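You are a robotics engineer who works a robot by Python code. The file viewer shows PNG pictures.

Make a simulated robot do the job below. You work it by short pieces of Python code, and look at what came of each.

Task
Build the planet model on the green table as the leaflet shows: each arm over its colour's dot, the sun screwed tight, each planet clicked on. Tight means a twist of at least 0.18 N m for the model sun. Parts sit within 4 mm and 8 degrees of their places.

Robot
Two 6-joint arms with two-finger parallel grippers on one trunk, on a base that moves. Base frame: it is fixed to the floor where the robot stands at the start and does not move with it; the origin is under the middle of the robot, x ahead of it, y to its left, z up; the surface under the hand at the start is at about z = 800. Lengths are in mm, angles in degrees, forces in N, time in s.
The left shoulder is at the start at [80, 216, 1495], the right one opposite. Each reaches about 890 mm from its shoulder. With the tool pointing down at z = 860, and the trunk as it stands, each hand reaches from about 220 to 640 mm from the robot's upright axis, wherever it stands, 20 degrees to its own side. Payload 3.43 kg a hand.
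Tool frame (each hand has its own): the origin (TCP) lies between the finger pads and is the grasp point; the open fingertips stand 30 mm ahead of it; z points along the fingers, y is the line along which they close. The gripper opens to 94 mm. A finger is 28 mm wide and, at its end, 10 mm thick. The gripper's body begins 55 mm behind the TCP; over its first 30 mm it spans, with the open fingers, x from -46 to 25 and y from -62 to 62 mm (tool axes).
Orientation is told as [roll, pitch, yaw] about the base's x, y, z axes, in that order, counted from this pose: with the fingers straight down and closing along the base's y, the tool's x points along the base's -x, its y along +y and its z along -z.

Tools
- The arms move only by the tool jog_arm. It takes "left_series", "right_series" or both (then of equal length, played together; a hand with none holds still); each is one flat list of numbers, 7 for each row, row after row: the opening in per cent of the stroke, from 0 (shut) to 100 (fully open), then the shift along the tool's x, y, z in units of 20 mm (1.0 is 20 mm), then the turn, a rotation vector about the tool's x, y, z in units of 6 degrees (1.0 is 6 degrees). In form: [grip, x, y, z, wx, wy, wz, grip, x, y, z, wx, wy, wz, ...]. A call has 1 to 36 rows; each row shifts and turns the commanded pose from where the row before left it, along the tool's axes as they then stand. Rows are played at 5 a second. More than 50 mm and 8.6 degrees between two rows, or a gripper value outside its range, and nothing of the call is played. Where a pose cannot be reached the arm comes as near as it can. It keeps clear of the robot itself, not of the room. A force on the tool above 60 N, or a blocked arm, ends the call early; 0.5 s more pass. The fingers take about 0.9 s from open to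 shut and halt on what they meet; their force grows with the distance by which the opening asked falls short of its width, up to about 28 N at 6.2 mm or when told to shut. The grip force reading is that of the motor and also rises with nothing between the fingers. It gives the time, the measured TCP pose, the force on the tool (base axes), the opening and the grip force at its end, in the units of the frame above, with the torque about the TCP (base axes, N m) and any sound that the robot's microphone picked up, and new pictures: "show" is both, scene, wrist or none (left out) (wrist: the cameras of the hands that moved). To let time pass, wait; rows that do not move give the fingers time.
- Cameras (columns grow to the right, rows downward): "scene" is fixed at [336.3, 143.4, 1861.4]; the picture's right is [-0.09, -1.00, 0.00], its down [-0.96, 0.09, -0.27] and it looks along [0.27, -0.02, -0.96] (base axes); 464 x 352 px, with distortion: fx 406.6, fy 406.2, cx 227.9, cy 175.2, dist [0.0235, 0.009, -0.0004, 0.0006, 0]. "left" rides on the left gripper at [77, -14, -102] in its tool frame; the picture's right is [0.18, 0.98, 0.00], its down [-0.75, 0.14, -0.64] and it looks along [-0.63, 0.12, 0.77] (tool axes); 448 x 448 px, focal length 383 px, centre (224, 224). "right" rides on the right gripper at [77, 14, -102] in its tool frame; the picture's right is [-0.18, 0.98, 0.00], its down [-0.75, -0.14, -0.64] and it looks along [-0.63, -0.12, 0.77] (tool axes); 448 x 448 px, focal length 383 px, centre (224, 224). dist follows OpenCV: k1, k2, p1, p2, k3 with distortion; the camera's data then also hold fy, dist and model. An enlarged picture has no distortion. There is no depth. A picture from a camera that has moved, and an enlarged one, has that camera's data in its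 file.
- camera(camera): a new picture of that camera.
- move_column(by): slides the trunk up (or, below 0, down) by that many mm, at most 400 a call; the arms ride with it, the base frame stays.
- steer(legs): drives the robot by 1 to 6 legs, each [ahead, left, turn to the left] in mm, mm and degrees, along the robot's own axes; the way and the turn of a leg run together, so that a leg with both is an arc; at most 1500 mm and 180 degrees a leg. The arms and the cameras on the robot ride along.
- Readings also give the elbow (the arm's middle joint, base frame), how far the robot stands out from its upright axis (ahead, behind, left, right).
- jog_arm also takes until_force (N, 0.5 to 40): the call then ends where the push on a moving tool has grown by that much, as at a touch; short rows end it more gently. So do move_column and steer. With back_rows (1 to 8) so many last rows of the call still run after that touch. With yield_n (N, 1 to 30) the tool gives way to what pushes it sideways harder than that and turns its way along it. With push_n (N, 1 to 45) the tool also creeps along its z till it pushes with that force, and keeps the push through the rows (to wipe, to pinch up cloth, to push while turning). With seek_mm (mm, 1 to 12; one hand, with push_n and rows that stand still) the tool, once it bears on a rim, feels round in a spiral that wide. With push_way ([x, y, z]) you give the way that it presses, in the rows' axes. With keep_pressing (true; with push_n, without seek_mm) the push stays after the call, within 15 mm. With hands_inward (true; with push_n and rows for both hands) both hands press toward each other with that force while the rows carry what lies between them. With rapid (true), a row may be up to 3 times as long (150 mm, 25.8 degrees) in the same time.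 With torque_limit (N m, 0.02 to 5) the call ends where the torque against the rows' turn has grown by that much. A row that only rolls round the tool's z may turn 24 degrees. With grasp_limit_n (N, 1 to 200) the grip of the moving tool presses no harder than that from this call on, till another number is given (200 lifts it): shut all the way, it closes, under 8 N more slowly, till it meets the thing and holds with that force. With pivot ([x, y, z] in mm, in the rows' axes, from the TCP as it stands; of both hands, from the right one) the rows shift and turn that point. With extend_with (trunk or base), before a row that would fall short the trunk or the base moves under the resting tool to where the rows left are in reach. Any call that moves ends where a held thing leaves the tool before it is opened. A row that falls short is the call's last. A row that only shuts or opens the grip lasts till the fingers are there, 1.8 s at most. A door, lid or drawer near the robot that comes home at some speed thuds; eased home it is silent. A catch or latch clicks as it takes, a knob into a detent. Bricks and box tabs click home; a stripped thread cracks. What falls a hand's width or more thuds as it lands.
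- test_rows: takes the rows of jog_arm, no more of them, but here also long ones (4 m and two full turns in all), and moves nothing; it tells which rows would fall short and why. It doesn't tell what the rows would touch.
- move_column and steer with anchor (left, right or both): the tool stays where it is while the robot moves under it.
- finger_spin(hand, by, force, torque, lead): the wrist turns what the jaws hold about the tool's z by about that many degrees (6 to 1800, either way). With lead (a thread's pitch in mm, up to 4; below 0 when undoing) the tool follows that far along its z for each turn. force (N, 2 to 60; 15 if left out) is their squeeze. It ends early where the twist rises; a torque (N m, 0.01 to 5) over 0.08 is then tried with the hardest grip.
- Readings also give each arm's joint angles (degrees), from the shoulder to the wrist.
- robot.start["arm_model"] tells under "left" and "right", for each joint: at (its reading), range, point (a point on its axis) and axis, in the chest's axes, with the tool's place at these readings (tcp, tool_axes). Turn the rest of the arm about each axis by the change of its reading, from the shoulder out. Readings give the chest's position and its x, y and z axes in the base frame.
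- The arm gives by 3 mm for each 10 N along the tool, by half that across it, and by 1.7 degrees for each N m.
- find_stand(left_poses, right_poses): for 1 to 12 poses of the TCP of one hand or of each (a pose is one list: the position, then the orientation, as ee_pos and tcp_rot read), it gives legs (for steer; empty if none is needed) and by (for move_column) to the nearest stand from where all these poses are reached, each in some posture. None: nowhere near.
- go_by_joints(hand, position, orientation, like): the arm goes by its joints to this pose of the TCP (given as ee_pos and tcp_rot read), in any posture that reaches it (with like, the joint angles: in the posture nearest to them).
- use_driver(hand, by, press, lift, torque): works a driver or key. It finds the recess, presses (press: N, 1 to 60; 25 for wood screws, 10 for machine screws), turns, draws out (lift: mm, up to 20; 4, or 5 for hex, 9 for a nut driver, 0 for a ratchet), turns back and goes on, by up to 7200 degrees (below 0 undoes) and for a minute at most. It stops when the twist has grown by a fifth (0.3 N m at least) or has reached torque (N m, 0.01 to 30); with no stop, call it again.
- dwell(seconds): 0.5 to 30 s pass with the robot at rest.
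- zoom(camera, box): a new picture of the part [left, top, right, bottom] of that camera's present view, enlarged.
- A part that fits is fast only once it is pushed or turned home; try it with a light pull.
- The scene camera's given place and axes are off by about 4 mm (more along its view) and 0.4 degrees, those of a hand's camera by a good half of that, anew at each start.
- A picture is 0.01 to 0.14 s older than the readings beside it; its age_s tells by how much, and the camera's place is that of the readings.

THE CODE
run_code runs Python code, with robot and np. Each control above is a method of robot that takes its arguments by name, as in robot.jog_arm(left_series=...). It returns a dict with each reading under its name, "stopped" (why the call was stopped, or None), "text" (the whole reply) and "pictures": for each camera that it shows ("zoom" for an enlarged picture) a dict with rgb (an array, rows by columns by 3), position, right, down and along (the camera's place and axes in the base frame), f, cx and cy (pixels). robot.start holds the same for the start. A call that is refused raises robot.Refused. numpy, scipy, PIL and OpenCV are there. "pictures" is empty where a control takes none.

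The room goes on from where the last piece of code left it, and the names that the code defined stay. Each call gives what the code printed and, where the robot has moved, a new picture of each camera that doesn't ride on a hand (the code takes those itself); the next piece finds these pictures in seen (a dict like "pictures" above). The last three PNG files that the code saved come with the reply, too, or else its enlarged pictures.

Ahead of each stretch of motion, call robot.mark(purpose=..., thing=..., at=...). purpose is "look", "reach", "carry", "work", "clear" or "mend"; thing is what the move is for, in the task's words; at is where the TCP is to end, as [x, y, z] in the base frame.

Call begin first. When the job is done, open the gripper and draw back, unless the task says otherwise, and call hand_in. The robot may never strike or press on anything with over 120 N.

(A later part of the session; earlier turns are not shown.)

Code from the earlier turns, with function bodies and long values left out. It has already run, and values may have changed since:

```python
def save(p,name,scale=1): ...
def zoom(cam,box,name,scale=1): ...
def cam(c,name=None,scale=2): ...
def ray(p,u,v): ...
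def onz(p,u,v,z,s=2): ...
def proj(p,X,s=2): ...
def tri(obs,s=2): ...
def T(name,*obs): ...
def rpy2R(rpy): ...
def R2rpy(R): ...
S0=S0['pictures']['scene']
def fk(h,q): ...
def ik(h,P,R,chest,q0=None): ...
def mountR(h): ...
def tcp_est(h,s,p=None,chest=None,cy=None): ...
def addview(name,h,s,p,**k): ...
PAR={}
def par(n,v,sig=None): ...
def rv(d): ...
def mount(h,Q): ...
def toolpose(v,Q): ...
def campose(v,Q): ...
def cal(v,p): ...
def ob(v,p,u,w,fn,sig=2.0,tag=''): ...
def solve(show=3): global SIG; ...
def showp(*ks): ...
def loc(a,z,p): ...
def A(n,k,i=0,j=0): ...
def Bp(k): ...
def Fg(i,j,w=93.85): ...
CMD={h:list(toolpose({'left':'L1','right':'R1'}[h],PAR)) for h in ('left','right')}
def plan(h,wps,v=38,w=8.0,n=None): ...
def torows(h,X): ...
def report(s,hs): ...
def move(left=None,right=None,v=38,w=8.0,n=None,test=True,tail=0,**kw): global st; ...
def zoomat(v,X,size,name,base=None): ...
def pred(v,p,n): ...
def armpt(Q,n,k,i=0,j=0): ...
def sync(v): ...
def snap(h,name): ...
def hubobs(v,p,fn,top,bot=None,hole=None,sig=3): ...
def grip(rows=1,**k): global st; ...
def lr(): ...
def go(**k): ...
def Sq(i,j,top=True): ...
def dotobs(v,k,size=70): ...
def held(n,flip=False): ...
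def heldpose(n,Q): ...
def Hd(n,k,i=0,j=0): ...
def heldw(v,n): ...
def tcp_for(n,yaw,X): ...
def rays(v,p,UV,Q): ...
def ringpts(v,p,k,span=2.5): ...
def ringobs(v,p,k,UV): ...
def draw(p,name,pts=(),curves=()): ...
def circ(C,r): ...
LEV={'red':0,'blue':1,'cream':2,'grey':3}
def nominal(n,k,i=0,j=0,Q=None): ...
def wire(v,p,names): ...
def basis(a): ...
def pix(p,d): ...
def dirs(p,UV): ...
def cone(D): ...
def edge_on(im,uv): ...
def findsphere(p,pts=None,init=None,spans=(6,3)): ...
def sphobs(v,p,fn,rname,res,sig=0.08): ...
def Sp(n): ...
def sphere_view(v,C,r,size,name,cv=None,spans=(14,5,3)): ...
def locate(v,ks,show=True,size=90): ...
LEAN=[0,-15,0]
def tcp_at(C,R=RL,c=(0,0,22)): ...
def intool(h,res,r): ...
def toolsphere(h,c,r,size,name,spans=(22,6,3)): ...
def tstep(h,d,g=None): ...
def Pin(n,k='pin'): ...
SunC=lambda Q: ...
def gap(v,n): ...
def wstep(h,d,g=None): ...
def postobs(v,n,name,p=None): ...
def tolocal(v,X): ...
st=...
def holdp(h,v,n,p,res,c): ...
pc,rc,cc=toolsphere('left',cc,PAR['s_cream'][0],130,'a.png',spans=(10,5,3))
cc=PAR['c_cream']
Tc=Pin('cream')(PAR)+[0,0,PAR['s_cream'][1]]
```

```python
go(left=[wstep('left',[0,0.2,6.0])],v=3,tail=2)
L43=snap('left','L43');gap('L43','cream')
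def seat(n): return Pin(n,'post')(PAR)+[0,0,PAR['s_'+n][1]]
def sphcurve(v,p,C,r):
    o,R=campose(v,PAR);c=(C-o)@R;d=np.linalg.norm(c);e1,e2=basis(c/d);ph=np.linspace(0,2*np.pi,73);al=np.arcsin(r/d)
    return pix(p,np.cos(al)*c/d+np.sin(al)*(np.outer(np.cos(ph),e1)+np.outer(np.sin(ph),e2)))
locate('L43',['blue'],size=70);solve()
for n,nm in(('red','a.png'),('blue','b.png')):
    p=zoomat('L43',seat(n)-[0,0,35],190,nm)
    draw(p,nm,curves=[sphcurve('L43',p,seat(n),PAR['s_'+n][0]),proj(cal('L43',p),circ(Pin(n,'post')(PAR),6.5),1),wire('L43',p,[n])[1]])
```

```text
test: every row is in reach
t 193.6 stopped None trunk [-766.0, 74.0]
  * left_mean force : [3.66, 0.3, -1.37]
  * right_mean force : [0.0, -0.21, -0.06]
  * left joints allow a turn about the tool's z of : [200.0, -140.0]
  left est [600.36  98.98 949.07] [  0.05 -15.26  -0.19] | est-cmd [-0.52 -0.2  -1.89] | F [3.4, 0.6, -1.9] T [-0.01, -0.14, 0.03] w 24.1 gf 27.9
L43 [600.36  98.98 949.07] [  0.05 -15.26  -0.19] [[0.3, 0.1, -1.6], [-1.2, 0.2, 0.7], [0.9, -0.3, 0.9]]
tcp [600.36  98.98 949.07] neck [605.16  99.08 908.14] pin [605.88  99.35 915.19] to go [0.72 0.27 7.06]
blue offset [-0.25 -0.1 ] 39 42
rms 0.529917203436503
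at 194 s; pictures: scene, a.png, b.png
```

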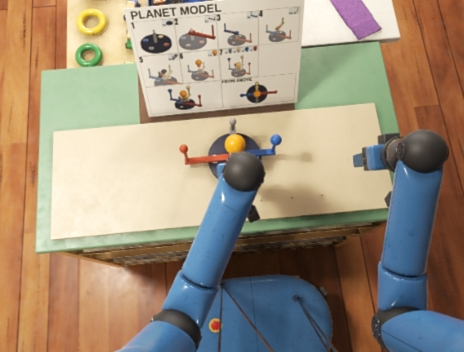

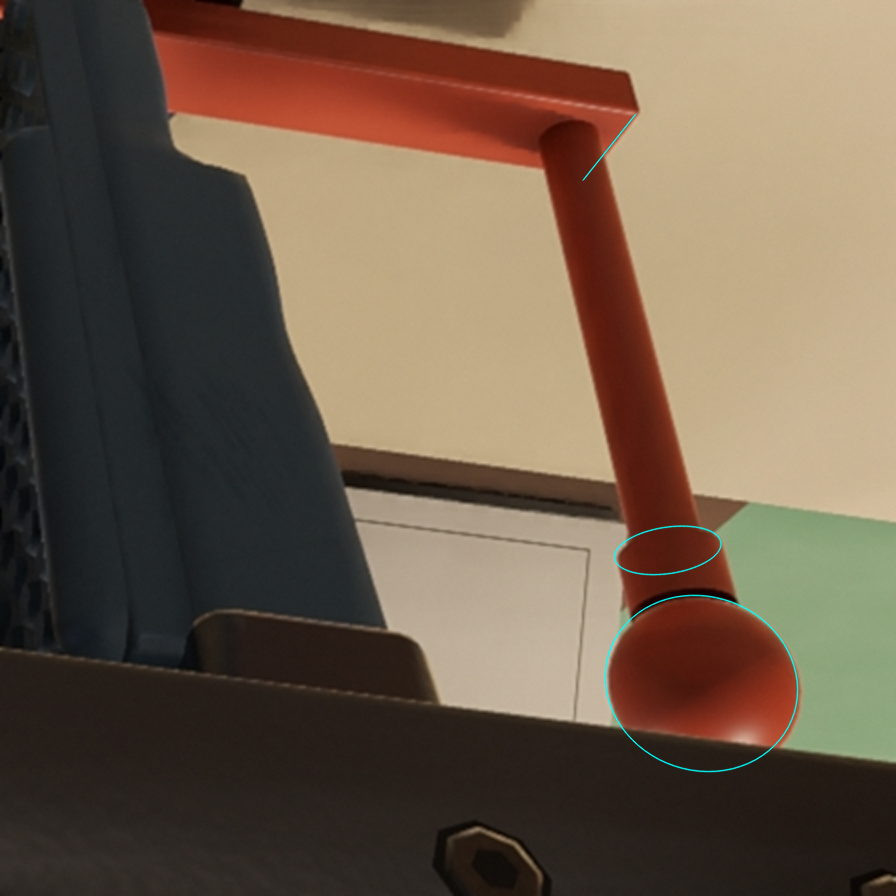

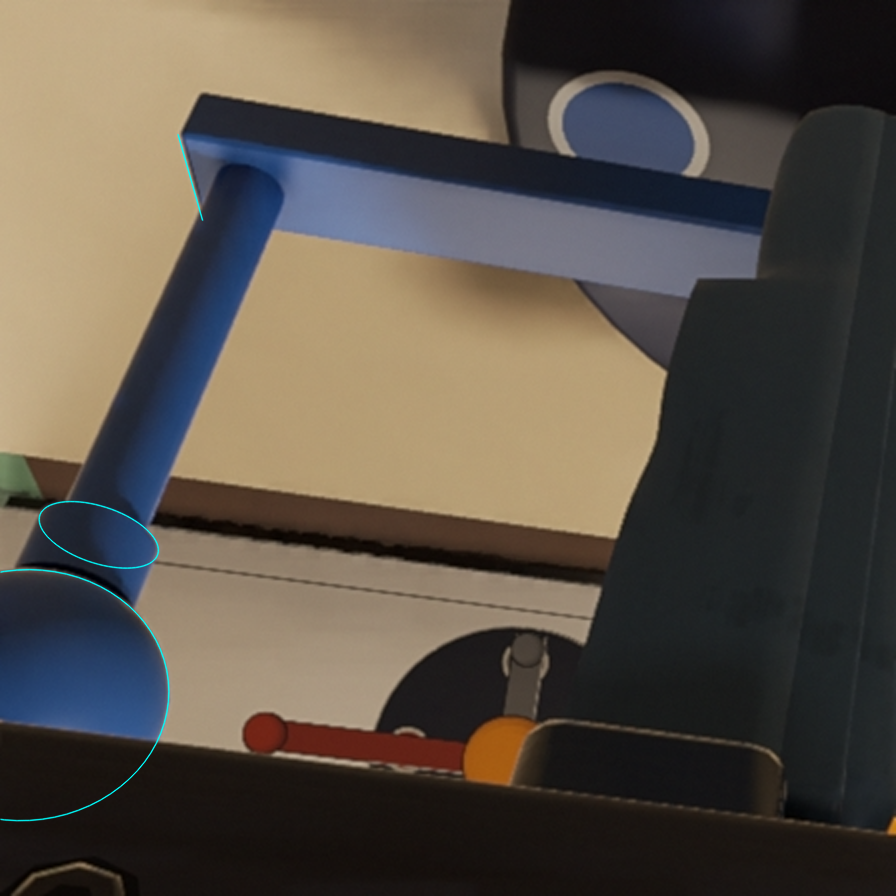

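```python
robot.mark(purpose='clear',thing='cream planet',at=[540,310,1010])
grip(left=48)
go(left=[([590,99,985],LEAN,50),([565,180,1008],LEAN,55),([540,310,1010],LEAN,60)],v=32)
F1=zoom('scene',[168,108,298,207],'a.png',2)
draw(F1,'b.png',curves=[sphcurve('S',F1,nominal(n,'post')+[0,0,PAR['s_'+n][1]],PAR['s_'+n][0]) for n in LEV]+[sphcurve('S',F1,SunC(PAR),PAR['s_sun'][0])]+[proj(cal('S',F1),circ(Bp(k)(PAR),PAR['ring'][0]),1) for k in('red','blue')])
for n in list(LEV)+['sun']:
    C=SunC(PAR) if n=='sun' else nominal(n,'post')+[0,0,PAR['s_'+n][1]]
    o,R=campose('S',PAR);c=(C-o)@R;d=np.linalg.norm(c)
    a,al,E=findsphere(F1,init=(c/d,np.arcsin(PAR['s_'+n][0]/d)),spans=(4,2));w=R@a
    print(n,'off its place by',(o+w*(C[2]-o[2])/w[2]-C)[:2])
save(np.hstack([S0['rgb'],cam('scene')['rgb']]),'c.png',1.5)
```

```text
t 194.8 stopped None trunk [-766.0, 74.0]
  * left_mean force : [0.93, -0.18, -0.63]
  * right_mean force : [0.03, -0.01, 0.25]
  * left joints allow a turn about the tool's z of : [200.0, -140.0]
  left est [600.49  98.89 949.92] [  0.08 -15.31  -0.2 ] | est-cmd [-0.39 -0.29 -1.04] | F [-0.3, 0.4, 0.8] T [0.0, -0.02, 0.03] w 44.8 gf 0.0
test: every row is in reach
t 197.4 stopped None trunk [-766.0, 74.0]
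  * left joints allow a turn about the tool's z of : [160.0, -170.0]
  left est [ 539.1   308.1  1009.89] [ -0.12 -14.98   0.02] | est-cmd [-0.9  -1.9  -0.11] | F [-0.9, 0.7, -0.6] T [0.0, 0.01, 0.0] w 56.3 gf 0.1
red off its place by [0.17 0.32]
blue off its place by [0.71 0.28]
cream off its place by [0.75 0.7 ]
grey off its place by [ 0.91 -0.17]
sun off its place by [ 0.5  -0.05]
at 197 s; pictures: scene, a.png, b.png, c.png
```

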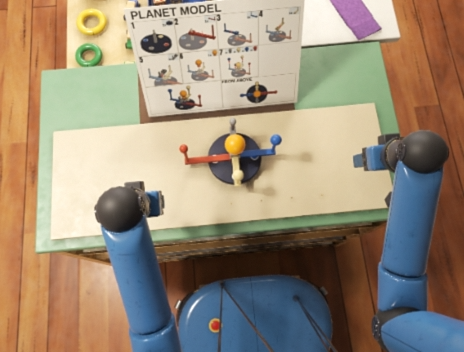

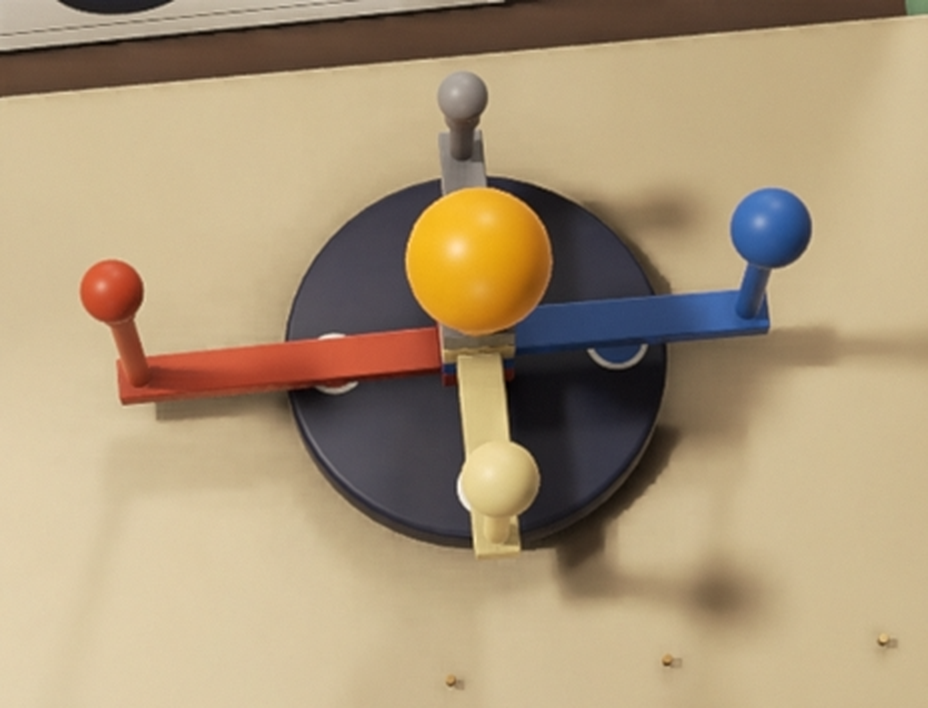

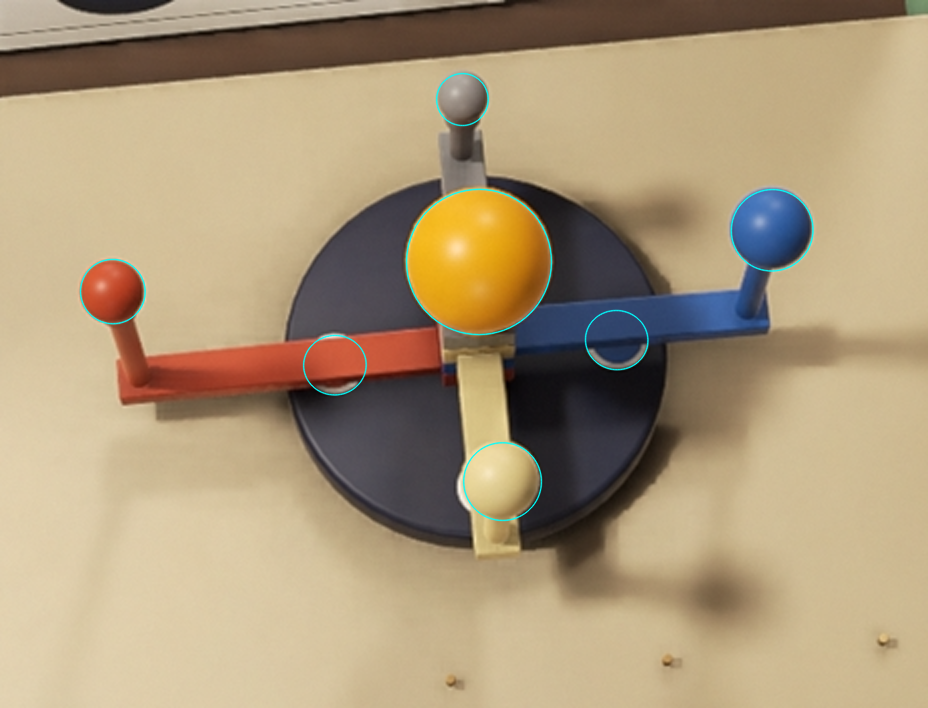

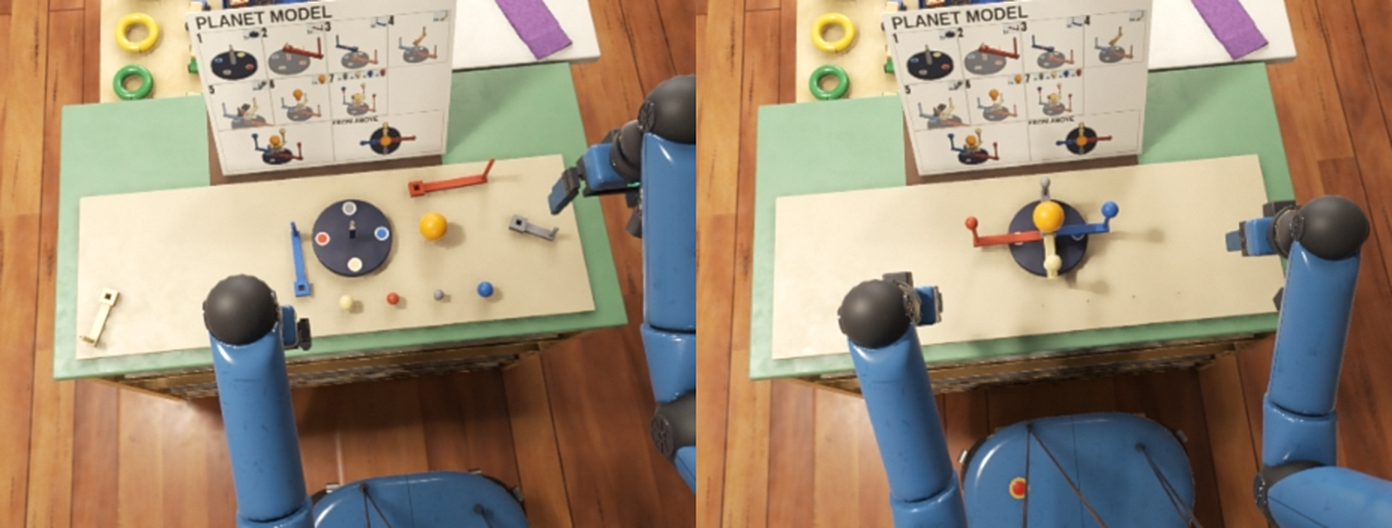

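Request:
hand_in()

```text
Handed in.
```

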